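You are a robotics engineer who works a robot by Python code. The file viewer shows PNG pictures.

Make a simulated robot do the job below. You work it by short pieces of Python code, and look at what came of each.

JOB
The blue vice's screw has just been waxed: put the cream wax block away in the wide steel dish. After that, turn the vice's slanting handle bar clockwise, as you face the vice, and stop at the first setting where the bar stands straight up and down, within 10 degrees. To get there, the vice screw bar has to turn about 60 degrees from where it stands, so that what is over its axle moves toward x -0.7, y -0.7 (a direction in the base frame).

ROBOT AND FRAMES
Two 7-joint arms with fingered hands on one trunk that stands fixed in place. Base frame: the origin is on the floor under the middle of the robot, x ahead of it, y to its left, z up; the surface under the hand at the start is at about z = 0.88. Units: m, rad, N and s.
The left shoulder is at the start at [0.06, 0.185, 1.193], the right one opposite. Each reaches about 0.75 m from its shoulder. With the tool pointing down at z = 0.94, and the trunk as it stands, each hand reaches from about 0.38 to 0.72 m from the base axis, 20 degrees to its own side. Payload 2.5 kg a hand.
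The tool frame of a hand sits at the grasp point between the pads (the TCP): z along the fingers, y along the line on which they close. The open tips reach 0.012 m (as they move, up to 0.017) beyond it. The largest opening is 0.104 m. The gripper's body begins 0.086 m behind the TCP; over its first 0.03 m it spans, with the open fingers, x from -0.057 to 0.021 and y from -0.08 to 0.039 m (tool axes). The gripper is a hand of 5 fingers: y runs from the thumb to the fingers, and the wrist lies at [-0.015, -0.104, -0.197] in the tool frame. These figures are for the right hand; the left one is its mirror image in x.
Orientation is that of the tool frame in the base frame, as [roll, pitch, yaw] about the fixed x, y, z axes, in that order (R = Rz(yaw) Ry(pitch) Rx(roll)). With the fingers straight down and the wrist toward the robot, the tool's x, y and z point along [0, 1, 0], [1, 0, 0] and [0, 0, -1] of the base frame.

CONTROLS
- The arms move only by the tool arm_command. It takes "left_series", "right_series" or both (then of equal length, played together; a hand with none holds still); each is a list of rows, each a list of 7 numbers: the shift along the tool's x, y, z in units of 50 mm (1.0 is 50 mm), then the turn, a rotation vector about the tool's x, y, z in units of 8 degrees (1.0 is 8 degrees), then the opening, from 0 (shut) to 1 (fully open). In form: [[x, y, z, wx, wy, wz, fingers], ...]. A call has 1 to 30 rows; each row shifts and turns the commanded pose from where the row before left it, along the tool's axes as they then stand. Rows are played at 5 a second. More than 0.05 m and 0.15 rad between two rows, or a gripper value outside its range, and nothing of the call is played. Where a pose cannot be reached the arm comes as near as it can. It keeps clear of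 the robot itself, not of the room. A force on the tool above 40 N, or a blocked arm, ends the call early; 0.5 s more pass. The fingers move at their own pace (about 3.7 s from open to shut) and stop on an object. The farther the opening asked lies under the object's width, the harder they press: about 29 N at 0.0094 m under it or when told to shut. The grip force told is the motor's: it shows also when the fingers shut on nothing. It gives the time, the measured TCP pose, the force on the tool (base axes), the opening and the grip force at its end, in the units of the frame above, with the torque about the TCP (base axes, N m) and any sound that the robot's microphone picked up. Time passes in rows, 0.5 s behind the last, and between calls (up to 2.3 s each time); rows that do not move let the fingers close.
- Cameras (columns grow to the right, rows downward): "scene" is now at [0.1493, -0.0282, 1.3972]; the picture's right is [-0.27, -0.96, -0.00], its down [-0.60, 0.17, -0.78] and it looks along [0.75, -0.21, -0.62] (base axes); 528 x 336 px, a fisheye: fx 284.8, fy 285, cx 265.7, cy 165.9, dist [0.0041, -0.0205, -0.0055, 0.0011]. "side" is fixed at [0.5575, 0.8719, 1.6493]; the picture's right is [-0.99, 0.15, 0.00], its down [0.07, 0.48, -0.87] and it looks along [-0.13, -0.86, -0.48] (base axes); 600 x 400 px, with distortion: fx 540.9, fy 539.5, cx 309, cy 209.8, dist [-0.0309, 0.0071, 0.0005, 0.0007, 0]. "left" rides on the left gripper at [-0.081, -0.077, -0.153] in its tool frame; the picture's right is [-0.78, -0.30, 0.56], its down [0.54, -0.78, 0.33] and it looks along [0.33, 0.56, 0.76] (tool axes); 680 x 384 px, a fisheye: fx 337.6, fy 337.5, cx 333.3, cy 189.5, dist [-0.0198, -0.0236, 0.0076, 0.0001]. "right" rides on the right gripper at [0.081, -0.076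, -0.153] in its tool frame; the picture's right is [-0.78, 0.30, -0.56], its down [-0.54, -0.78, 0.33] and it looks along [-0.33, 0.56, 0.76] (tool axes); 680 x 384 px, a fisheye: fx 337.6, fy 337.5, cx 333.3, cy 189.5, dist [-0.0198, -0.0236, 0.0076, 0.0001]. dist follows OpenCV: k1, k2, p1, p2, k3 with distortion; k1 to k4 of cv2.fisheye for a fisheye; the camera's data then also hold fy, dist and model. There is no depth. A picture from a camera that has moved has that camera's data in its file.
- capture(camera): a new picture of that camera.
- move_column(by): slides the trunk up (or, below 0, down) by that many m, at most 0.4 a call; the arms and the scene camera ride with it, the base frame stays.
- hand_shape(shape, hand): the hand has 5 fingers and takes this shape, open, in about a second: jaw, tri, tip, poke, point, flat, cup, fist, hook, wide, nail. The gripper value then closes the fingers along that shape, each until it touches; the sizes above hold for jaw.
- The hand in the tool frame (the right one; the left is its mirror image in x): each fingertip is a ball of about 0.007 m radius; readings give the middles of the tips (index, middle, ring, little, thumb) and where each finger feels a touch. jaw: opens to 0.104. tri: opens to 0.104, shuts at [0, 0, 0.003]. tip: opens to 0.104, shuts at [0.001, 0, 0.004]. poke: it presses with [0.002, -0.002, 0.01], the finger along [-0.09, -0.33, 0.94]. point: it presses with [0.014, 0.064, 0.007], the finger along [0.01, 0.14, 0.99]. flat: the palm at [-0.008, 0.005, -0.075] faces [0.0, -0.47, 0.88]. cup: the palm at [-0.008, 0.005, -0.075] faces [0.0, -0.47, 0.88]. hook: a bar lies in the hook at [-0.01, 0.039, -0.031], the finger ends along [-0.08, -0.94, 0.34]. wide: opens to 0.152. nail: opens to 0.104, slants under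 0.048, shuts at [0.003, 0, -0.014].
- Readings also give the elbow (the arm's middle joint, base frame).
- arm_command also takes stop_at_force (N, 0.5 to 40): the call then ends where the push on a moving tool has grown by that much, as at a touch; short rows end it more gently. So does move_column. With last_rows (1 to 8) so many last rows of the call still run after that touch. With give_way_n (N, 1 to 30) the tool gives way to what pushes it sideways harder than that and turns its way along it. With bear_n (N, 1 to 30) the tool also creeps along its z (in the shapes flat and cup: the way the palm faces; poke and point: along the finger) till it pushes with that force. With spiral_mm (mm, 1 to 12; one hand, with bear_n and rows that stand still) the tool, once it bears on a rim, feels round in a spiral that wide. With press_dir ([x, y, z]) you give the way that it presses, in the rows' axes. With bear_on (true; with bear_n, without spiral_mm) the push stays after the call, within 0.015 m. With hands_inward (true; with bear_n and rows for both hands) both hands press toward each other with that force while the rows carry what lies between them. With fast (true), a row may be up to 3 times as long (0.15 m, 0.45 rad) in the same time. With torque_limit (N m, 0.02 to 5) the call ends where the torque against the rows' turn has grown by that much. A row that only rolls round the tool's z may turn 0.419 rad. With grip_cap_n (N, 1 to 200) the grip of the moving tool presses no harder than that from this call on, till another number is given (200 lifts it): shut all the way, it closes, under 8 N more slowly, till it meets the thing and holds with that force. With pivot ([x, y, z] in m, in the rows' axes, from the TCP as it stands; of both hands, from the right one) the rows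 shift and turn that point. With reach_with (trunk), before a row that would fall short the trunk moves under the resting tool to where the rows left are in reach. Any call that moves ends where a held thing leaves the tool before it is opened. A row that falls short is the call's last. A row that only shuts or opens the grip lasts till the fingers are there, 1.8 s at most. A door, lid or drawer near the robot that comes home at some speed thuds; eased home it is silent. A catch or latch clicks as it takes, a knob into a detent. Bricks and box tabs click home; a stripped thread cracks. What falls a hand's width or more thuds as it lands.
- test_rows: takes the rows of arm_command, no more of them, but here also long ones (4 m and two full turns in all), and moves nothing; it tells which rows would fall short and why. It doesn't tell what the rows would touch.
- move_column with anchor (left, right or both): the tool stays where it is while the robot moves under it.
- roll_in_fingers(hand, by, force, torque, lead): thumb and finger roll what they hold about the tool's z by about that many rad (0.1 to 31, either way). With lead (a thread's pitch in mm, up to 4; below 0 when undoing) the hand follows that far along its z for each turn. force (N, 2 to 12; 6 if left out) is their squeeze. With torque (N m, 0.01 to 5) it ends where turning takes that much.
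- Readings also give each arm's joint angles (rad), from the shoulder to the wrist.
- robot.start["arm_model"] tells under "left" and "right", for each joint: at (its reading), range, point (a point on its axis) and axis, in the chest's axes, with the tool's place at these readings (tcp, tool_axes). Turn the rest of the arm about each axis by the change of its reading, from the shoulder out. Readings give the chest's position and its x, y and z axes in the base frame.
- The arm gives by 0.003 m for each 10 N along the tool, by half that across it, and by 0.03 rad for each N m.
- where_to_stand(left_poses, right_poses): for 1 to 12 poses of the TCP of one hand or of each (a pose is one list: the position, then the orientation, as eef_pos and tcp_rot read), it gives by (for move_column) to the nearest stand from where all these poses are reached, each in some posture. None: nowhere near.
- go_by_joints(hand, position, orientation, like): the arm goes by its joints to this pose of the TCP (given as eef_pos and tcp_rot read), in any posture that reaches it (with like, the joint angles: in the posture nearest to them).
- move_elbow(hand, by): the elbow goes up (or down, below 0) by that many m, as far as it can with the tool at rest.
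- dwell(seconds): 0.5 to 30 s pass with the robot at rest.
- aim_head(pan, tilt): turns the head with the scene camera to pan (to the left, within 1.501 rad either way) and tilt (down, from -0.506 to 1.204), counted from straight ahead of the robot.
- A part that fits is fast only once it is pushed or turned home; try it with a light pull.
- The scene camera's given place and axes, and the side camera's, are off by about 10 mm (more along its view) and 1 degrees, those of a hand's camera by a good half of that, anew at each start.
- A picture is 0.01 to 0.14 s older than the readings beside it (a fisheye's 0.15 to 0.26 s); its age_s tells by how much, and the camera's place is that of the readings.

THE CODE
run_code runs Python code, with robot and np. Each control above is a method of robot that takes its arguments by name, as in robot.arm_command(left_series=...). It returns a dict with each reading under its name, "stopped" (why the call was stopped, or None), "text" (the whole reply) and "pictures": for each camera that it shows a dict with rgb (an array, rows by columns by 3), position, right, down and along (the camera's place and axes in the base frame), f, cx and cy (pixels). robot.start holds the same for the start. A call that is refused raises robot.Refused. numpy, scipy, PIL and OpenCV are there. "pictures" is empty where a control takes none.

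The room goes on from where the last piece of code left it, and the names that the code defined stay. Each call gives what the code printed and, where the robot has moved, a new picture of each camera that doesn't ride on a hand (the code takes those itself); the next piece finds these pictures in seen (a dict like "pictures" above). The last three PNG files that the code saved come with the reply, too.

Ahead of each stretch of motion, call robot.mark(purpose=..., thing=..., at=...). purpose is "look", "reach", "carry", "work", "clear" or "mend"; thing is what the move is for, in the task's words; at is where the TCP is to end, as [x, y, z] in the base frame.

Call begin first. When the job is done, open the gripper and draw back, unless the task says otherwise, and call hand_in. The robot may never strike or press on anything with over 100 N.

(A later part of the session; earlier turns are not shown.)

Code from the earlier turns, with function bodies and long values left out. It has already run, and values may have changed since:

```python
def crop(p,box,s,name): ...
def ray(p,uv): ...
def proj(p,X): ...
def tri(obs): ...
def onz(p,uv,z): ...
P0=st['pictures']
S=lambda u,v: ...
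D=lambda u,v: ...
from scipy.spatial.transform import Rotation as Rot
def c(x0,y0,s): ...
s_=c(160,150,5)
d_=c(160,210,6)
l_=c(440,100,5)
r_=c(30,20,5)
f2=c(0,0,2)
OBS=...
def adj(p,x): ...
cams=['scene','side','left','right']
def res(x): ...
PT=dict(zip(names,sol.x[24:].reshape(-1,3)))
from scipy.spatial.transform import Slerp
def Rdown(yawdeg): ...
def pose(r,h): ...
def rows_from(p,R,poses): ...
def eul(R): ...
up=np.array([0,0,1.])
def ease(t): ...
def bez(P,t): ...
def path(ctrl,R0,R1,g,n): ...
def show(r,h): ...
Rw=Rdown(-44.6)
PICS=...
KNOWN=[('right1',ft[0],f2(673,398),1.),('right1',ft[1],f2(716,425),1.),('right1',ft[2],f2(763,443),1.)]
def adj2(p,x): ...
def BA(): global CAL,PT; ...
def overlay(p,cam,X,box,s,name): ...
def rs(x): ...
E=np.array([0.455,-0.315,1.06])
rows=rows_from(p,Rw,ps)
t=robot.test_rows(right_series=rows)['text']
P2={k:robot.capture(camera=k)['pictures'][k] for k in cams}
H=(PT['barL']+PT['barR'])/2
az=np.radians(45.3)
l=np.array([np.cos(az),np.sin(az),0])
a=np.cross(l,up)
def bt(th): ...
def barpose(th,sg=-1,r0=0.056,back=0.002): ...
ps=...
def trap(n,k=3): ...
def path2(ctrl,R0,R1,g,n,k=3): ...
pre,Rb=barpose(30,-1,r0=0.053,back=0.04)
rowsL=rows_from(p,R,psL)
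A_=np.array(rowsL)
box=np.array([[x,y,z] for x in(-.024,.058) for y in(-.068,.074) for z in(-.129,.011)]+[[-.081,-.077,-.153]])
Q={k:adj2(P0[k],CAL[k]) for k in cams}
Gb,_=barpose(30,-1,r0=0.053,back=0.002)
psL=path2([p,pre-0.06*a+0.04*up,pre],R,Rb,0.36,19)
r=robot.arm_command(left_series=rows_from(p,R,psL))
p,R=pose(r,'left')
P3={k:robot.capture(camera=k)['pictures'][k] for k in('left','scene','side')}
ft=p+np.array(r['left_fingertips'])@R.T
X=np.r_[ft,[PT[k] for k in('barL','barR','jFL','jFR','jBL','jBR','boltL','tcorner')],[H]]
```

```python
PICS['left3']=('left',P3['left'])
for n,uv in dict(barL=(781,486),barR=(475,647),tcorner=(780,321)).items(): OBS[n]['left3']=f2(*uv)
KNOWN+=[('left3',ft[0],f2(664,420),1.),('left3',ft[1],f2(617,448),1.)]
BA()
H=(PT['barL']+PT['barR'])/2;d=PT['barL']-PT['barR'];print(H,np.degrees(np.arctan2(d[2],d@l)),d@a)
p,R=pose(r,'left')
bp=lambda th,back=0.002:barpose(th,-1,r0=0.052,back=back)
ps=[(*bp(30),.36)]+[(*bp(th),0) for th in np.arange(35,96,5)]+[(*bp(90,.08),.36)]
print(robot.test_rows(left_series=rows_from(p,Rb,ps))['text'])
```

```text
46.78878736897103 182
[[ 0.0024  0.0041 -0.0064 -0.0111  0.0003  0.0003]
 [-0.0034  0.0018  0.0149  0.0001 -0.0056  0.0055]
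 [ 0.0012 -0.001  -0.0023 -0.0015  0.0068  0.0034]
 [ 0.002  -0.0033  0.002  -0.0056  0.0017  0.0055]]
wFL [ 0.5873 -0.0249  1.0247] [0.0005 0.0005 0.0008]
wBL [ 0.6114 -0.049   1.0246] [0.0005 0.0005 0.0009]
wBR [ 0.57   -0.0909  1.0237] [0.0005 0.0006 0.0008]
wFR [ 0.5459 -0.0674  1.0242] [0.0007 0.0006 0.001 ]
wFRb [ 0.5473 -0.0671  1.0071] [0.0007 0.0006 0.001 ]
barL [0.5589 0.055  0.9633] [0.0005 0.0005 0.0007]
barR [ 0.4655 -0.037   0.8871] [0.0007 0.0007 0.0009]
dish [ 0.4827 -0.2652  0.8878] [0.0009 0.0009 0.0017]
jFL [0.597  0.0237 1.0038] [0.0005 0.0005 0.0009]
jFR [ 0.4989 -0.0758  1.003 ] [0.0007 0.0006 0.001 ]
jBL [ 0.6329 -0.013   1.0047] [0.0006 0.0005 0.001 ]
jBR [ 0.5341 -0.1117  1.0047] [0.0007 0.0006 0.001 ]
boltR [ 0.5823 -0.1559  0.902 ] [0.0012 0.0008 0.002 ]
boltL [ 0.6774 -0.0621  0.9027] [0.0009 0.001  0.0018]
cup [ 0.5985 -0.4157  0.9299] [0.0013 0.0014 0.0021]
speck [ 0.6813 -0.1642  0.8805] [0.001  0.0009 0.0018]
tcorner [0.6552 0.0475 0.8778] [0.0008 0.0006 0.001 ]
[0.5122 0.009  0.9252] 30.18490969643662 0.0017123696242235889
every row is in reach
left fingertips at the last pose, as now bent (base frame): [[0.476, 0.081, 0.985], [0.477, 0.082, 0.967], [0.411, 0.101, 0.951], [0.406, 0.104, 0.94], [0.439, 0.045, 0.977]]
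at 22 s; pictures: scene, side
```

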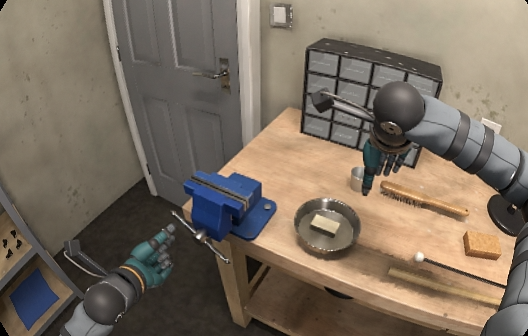

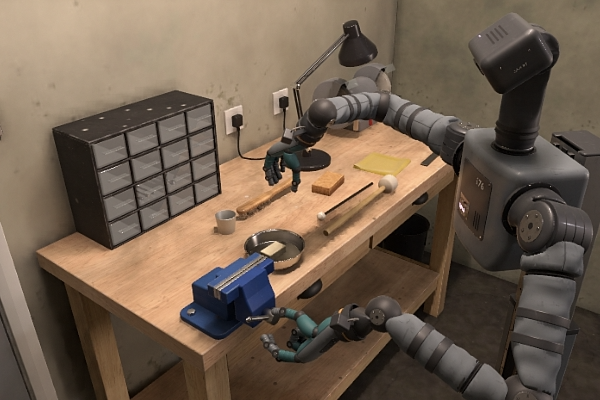

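```python
Gb,Rb=bp(30)
p,R=pose(r,'left')
robot.mark(purpose='reach',thing="vice's handle bar",at=[float(v) for v in Gb])
r=robot.arm_command(left_series=rows_from(p,Rb,path([p,Gb],Rb,Rb,0.25,5)));show(r,'left')
p,R=pose(r,'left');print('err tool',Rb.T@(p-Gb))
if r['stopped'] is None and np.linalg.norm(r['left_contact_force'])<4 and np.linalg.norm(p-Gb)<0.0025:
    r=robot.arm_command(left_series=[[0,0,0,0,0,0,0]],grip_cap_n=18);show(r,'left')
pc=robot.capture(camera='left')['pictures']['left'];crop(pc,(150,100,550,384),3,'a.png')
```

```text
stopped None clock 24.1
  left_eef_pos [0.5425, 0.0427, 0.9502]
  left_tcp_rot [-1.57, 0.523, -2.349]
  left_contact_force [-0.2, 0.1, 0.0]
  left_wrist_torque [0.0, 0.01, 0.01]
  left_width 0.0261
  left_grip_force 0.1
  left_shape tri
  left_fingertips [[-0.0098, 0.02, 0.0043], [0.0085, 0.0192, 0.0036], [0.0255, -0.0069, -0.0552], [0.036, -0.0077, -0.0626], [-0.0004, -0.0206, 0.0026]]
  left_joint angles [0.333, 0.419, -0.567, 1.911, 0.274, -0.942, 2.833]
  left_elbow [0.1576, 0.2843, 0.9624]
  chest position [0.0047, -0.0017, 1.1929]
err tool [ 0.0003  0.001  -0.0002]
stopped None clock 25.8
  left_eef_pos [0.5423, 0.0421, 0.9516]
  left_tcp_rot [-1.569, 0.523, -2.348]
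  left_contact_force [2.2, -1.5, -0.2]
  left_mean force [0.72, -0.38, 0.06]
  left_wrist_torque [-0.01, -0.04, -0.01]
  left_width 0.0047
  left_grip_force 17.9
  left_shape tri
  left_fingertips [[-0.0081, 0.0076, 0.0035], [0.0086, 0.0077, 0.0046], [0.0239, -0.0074, -0.0615], [0.0352, -0.0066, -0.0669], [0.0004, -0.0096, 0.0024]]
  left_touch [[-0.0071, 0.0042, 0.0021], [0.0083, 0.0037, 0.0027], None, None, [-0.0005, -0.0062, 0.0018]]
  left_joint angles [0.335, 0.415, -0.569, 1.908, 0.271, -0.942, 2.834]
  left_elbow [0.1564, 0.2845, 0.9624]
  chest position [0.0047, -0.0011, 1.1924]
at 26 s; pictures: scene, side, a.png
```

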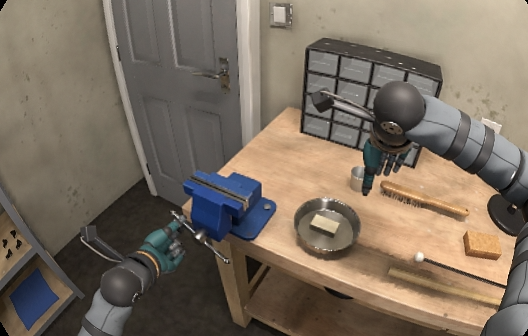

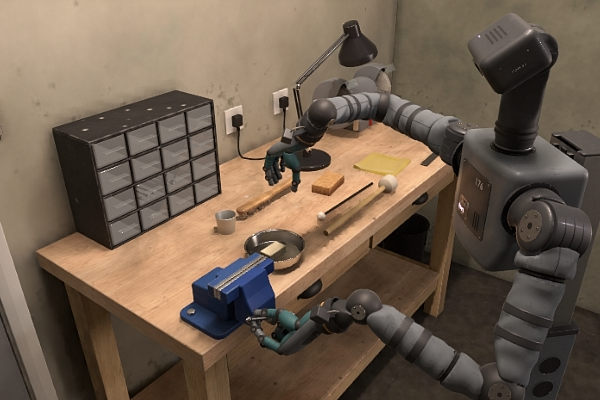

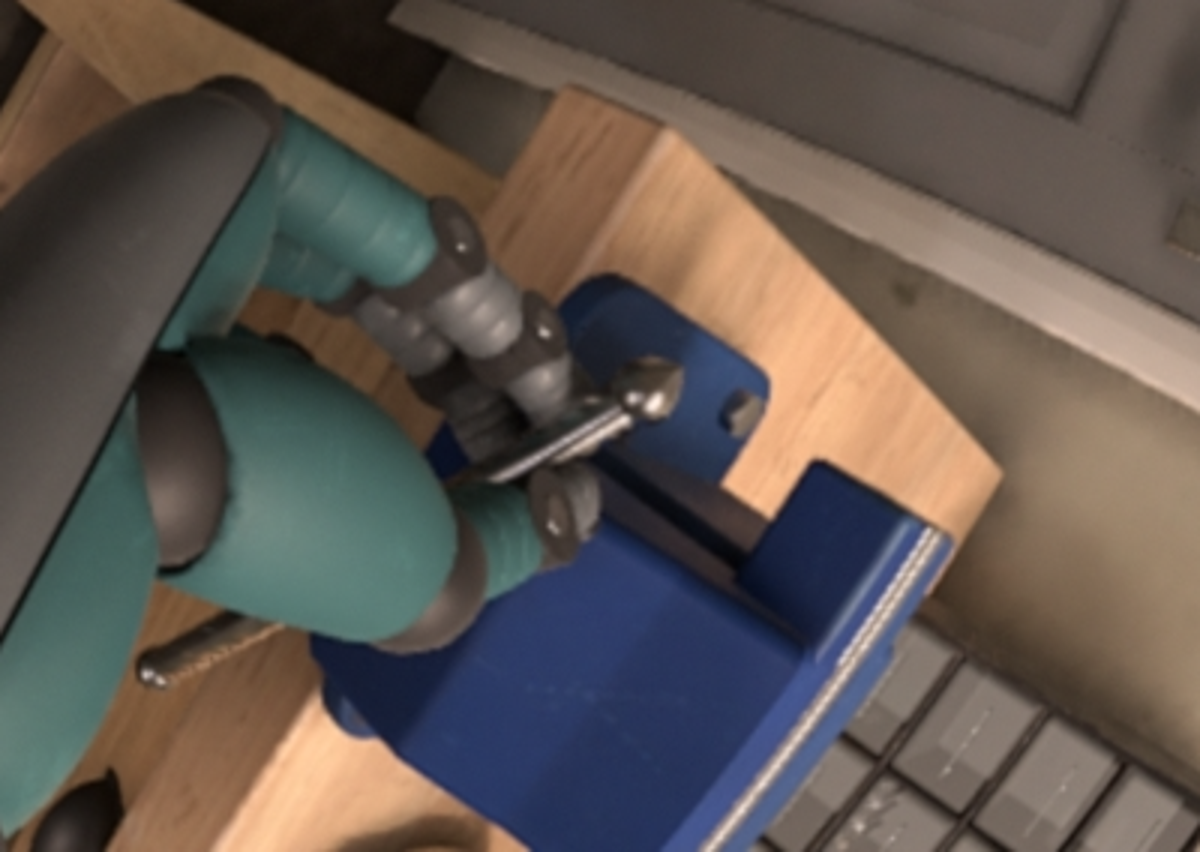

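```python
ths=30+60.5*trap(14,2)
ps=[(*bp(th),0) for th in ths]
rows=rows_from(*bp(30),ps)
t=robot.test_rows(left_series=rows)['text'];print(t)
if t.startswith('every row'):
    robot.mark(purpose='work',thing="vice's handle bar",at=[float(v) for v in ps[-1][0]])
    r=robot.arm_command(left_series=rows,stop_at_force=25);print(r['text'])
p,R=pose(r,'left');print('tcp angle',np.degrees(np.arctan2((p-H)[2],(p-H)@l)))
P4={k:robot.capture(camera=k)['pictures'][k] for k in('left','scene','side')}
X=[H+up*.0758,H,H-up*.0758]
overlay(P4['left'],'left',X,(150,100,550,384),3,'a.png')
overlay(P4['side'],'side',X,(160,220,360,360),6,'b.png')
overlay(P4['scene'],'scene',X,(100,150,300,290),6,'c.png')
```

```text
every row is in reach
left fingertips at the last pose, as now bent (base frame): [[0.519, 0.014, 0.985], [0.519, 0.014, 0.969], [0.463, 0.049, 0.953], [0.458, 0.054, 0.941], [0.506, 0.002, 0.977]]
clock: 29.1
left_eef_pos: [0.5117, 0.0117, 0.9769]
left_tcp_rot: [1.249, 1.565, 0.467]
left_contact_force: [2.9, 0.1, -0.6]
left_wrist_torque: [0.07, -0.01, 0.05]
left_width: 0.0052
left_grip_force: 17.6
left_shape: tri
left_fingertips: [[-0.0068, 0.0081, 0.0037], [0.0079, 0.0091, 0.0039], [0.0251, -0.0048, -0.0653], [0.0373, -0.0063, -0.0699], [-0.0007, -0.0099, 0.0023]]
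left_touch: [[-0.0076, 0.004, 0.0023], [0.0078, 0.0041, 0.0016], -, -, [-0.0002, -0.005, 0.001]]
left_joint angles: [0.009, 0.131, -0.532, 1.859, -1.011, -0.475, 2.646]
left_elbow: [0.0764, 0.2116, 0.9246]
right_eef_pos: [0.4539, -0.3156, 1.0614]
right_tcp_rot: [3.141, 0.003, 0.795]
right_contact_force: [-0.6, 0.0, 0.0]
right_wrist_torque: [0.01, -0.03, 0.01]
right_width: 0.0494
right_grip_force: 0.1
right_shape: jaw
right_fingertips: [[0.0057, 0.0325, 0.0039], [-0.0108, 0.0324, 0.004], [-0.0283, 0.033, 0.0003], [-0.0431, 0.0351, -0.0114], [0.0, -0.0335, 0.0027]]
right_joint angles: [1.693, 1.166, -1.456, 1.995, -2.091, 1.751, -1.648]
right_elbow: [0.1838, -0.4244, 1.2068]
left joints allow a turn about the tool's z of: [0.175, -2.443]
trunk travel left (down, up): [-0.748, 0.102]
chest position: [0.0043, -0.0012, 1.1929]
chest axes: [[1.0, 0.0, -0.0035], [0.0, 1.0, 0.0015], [0.0035, -0.0015, 1.0]]
head pan, tilt: [-0.276, 0.668]
tcp angle 88.26898418973197
at 29 s; pictures: scene, side, a.png, b.png, c.png
```

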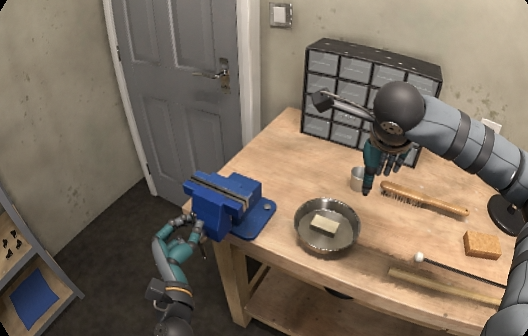

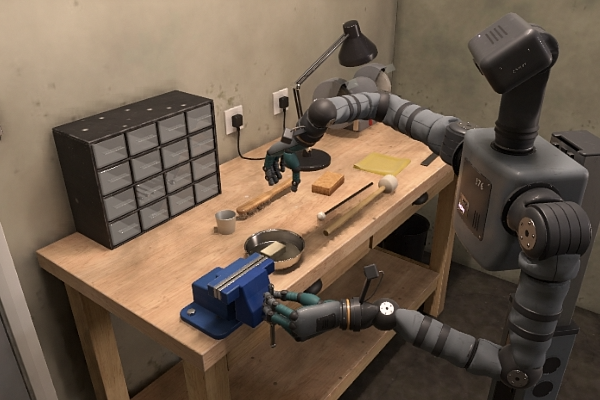

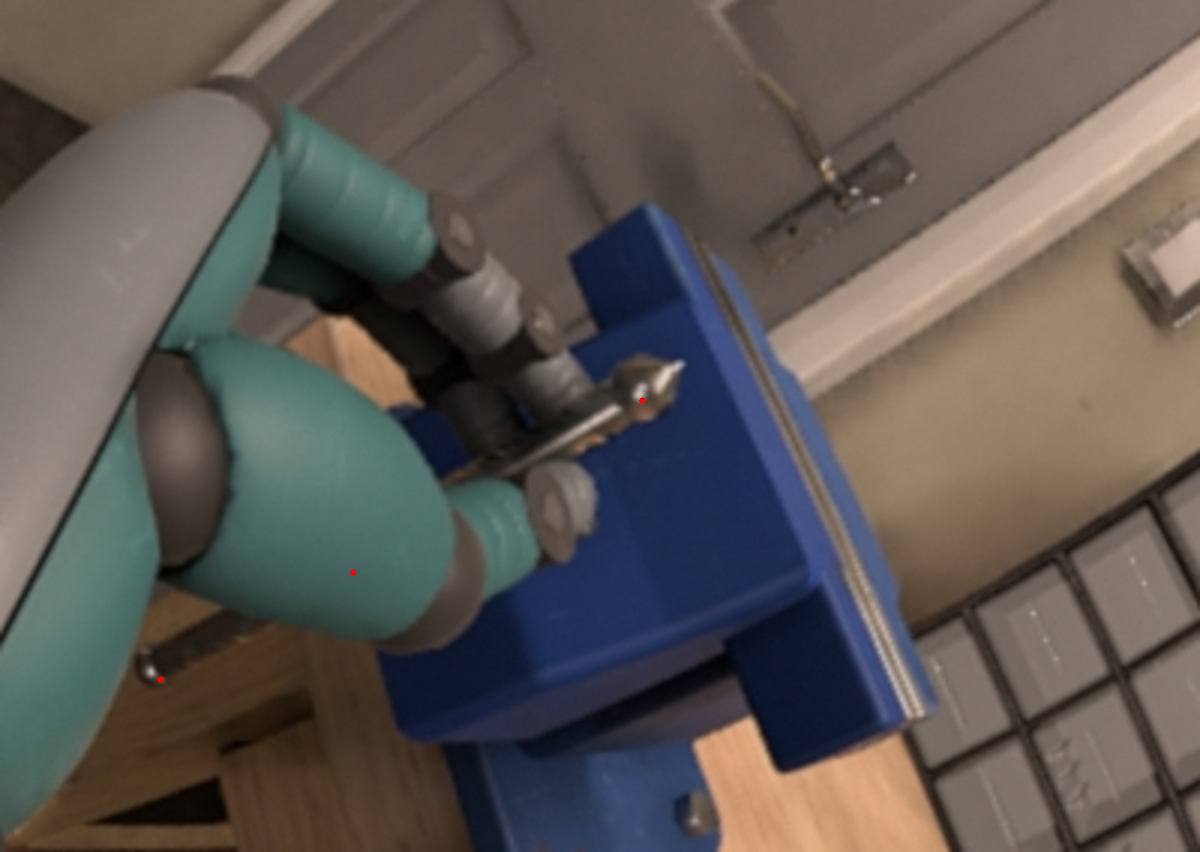

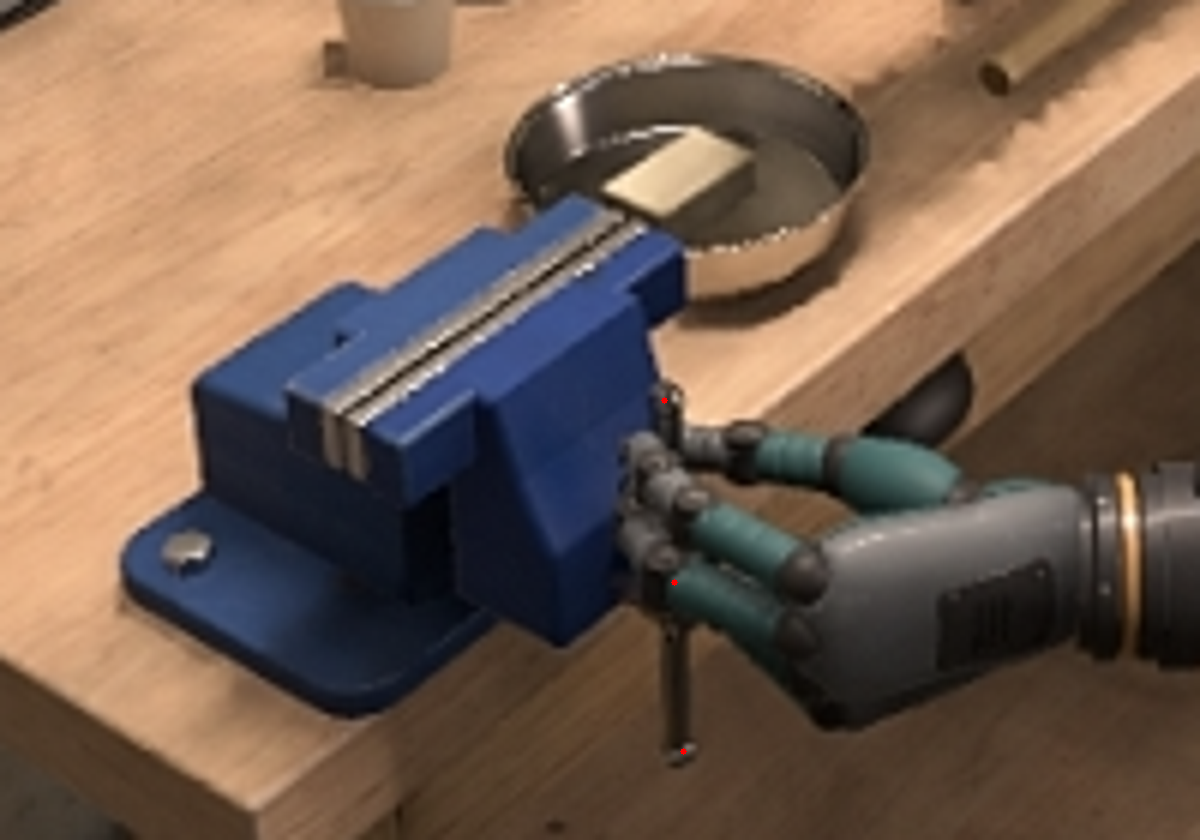

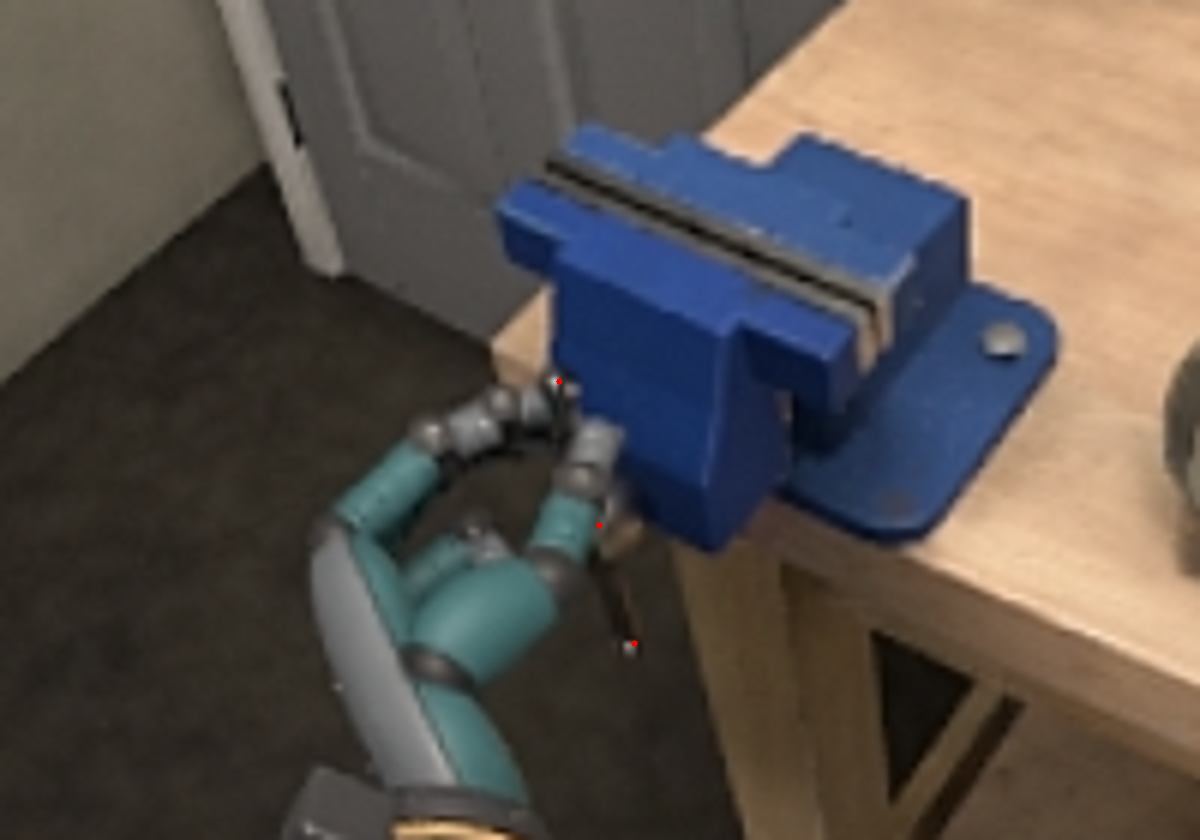

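```python
pe,Re=bp(90.5)
E=pe-0.11*a+0.015*l+0.02*up
ps=[(pe,Re,0.34)]+path([pe,pe-0.06*a,E],Re,Re,0.7,8)
rows=rows_from(pe,Re,ps)
t=robot.test_rows(left_series=rows)['text'];print(t)
if t.startswith('every row'):
    robot.mark(purpose='clear',thing="vice's handle bar",at=[float(v) for v in E])
    r=robot.arm_command(left_series=rows);show(r,'left')
P5={k:robot.capture(camera=k)['pictures'][k] for k in('left','scene','side')}
overlay(P5['left'],'left',X,(150,100,550,384),3,'a.png')
overlay(P5['side'],'side',X,(160,220,360,360),6,'b.png')
overlay(P5['scene'],'scene',X,(160,150,380,290),5,'c.png')
```

```text
every row is in reach
left fingertips at the last pose, as now bent (base frame): [[0.451, 0.102, 1.004], [0.452, 0.103, 0.989], [0.393, 0.141, 0.971], [0.389, 0.144, 0.959], [0.437, 0.091, 0.997]]
stopped None clock 32.4
  left_eef_pos [0.4433, 0.0987, 0.9952]
  left_tcp_rot [1.534, 1.565, 0.752]
  left_contact_force [0.2, 0.6, 0.8]
  left_wrist_torque [0.0, 0.01, -0.02]
  left_width 0.0736
  left_grip_force 0.0
  left_shape tri
  left_fingertips [[-0.0074, 0.0437, 0.0038], [0.0081, 0.0432, 0.0041], [0.0252, -0.0068, -0.0552], [0.0365, -0.0083, -0.062], [0.0002, -0.0449, 0.0027]]
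  left_joint angles [-0.312, 0.374, -0.318, 2.213, -0.815, -0.398, 2.583]
  left_elbow [-0.0002, 0.2779, 0.9484]
  chest position [0.0033, -0.0006, 1.1926]
at 32 s; pictures: scene, side, a.png, b.png, c.png
```

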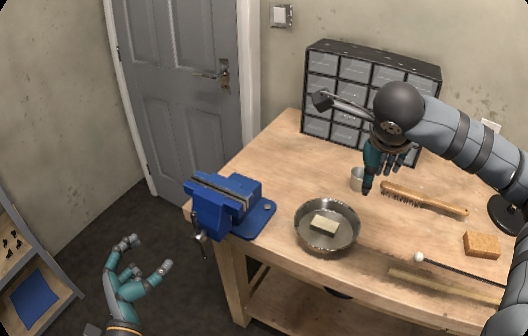

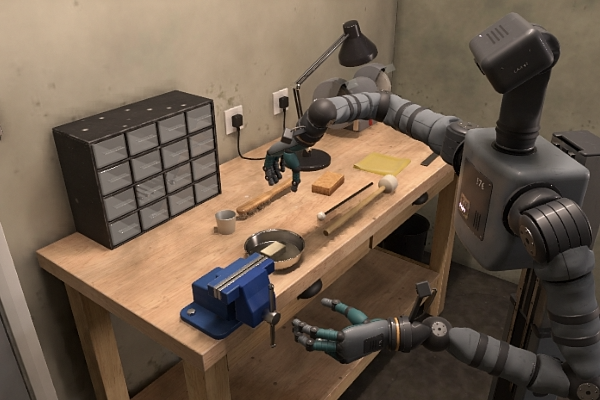

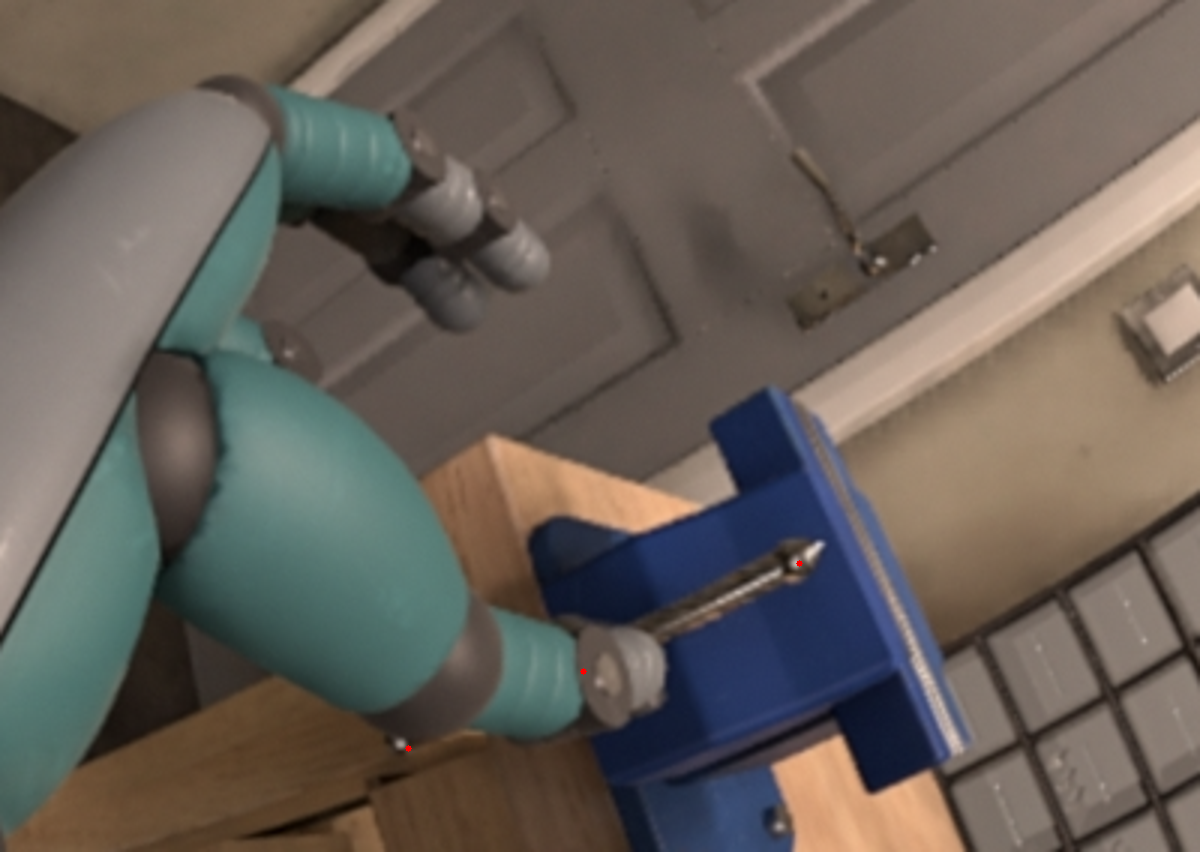

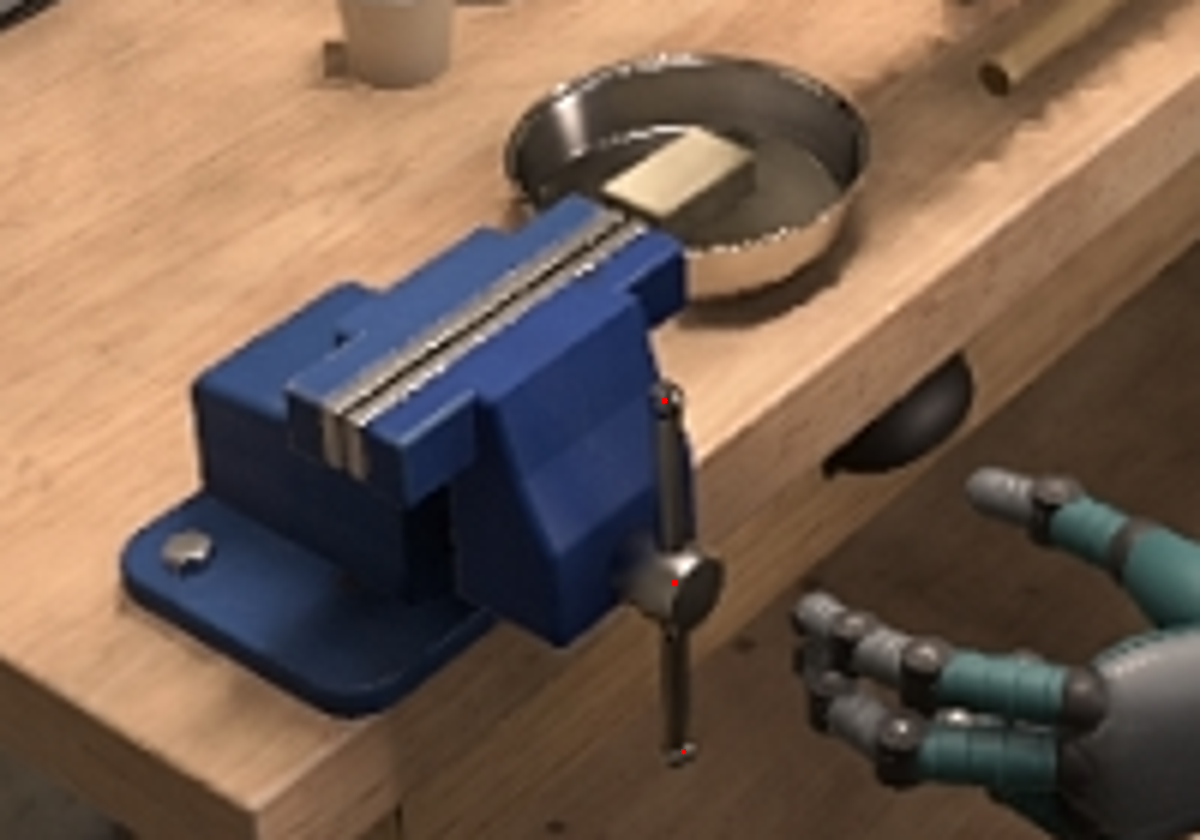

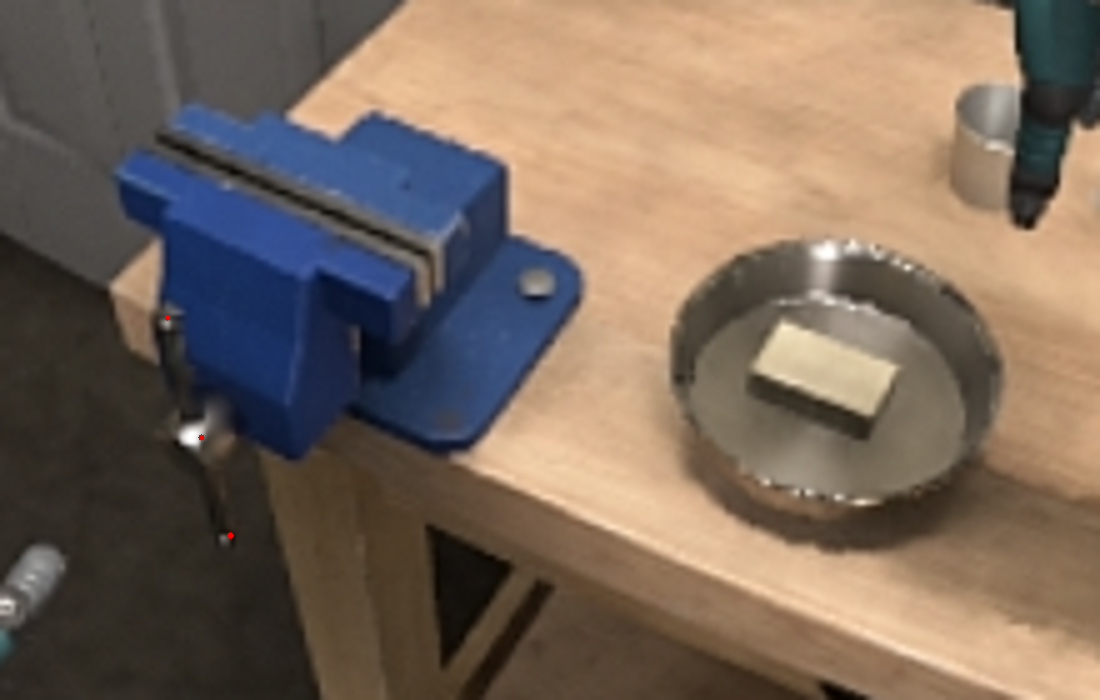

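Request:
hand_in()

```text
Handed in.
```

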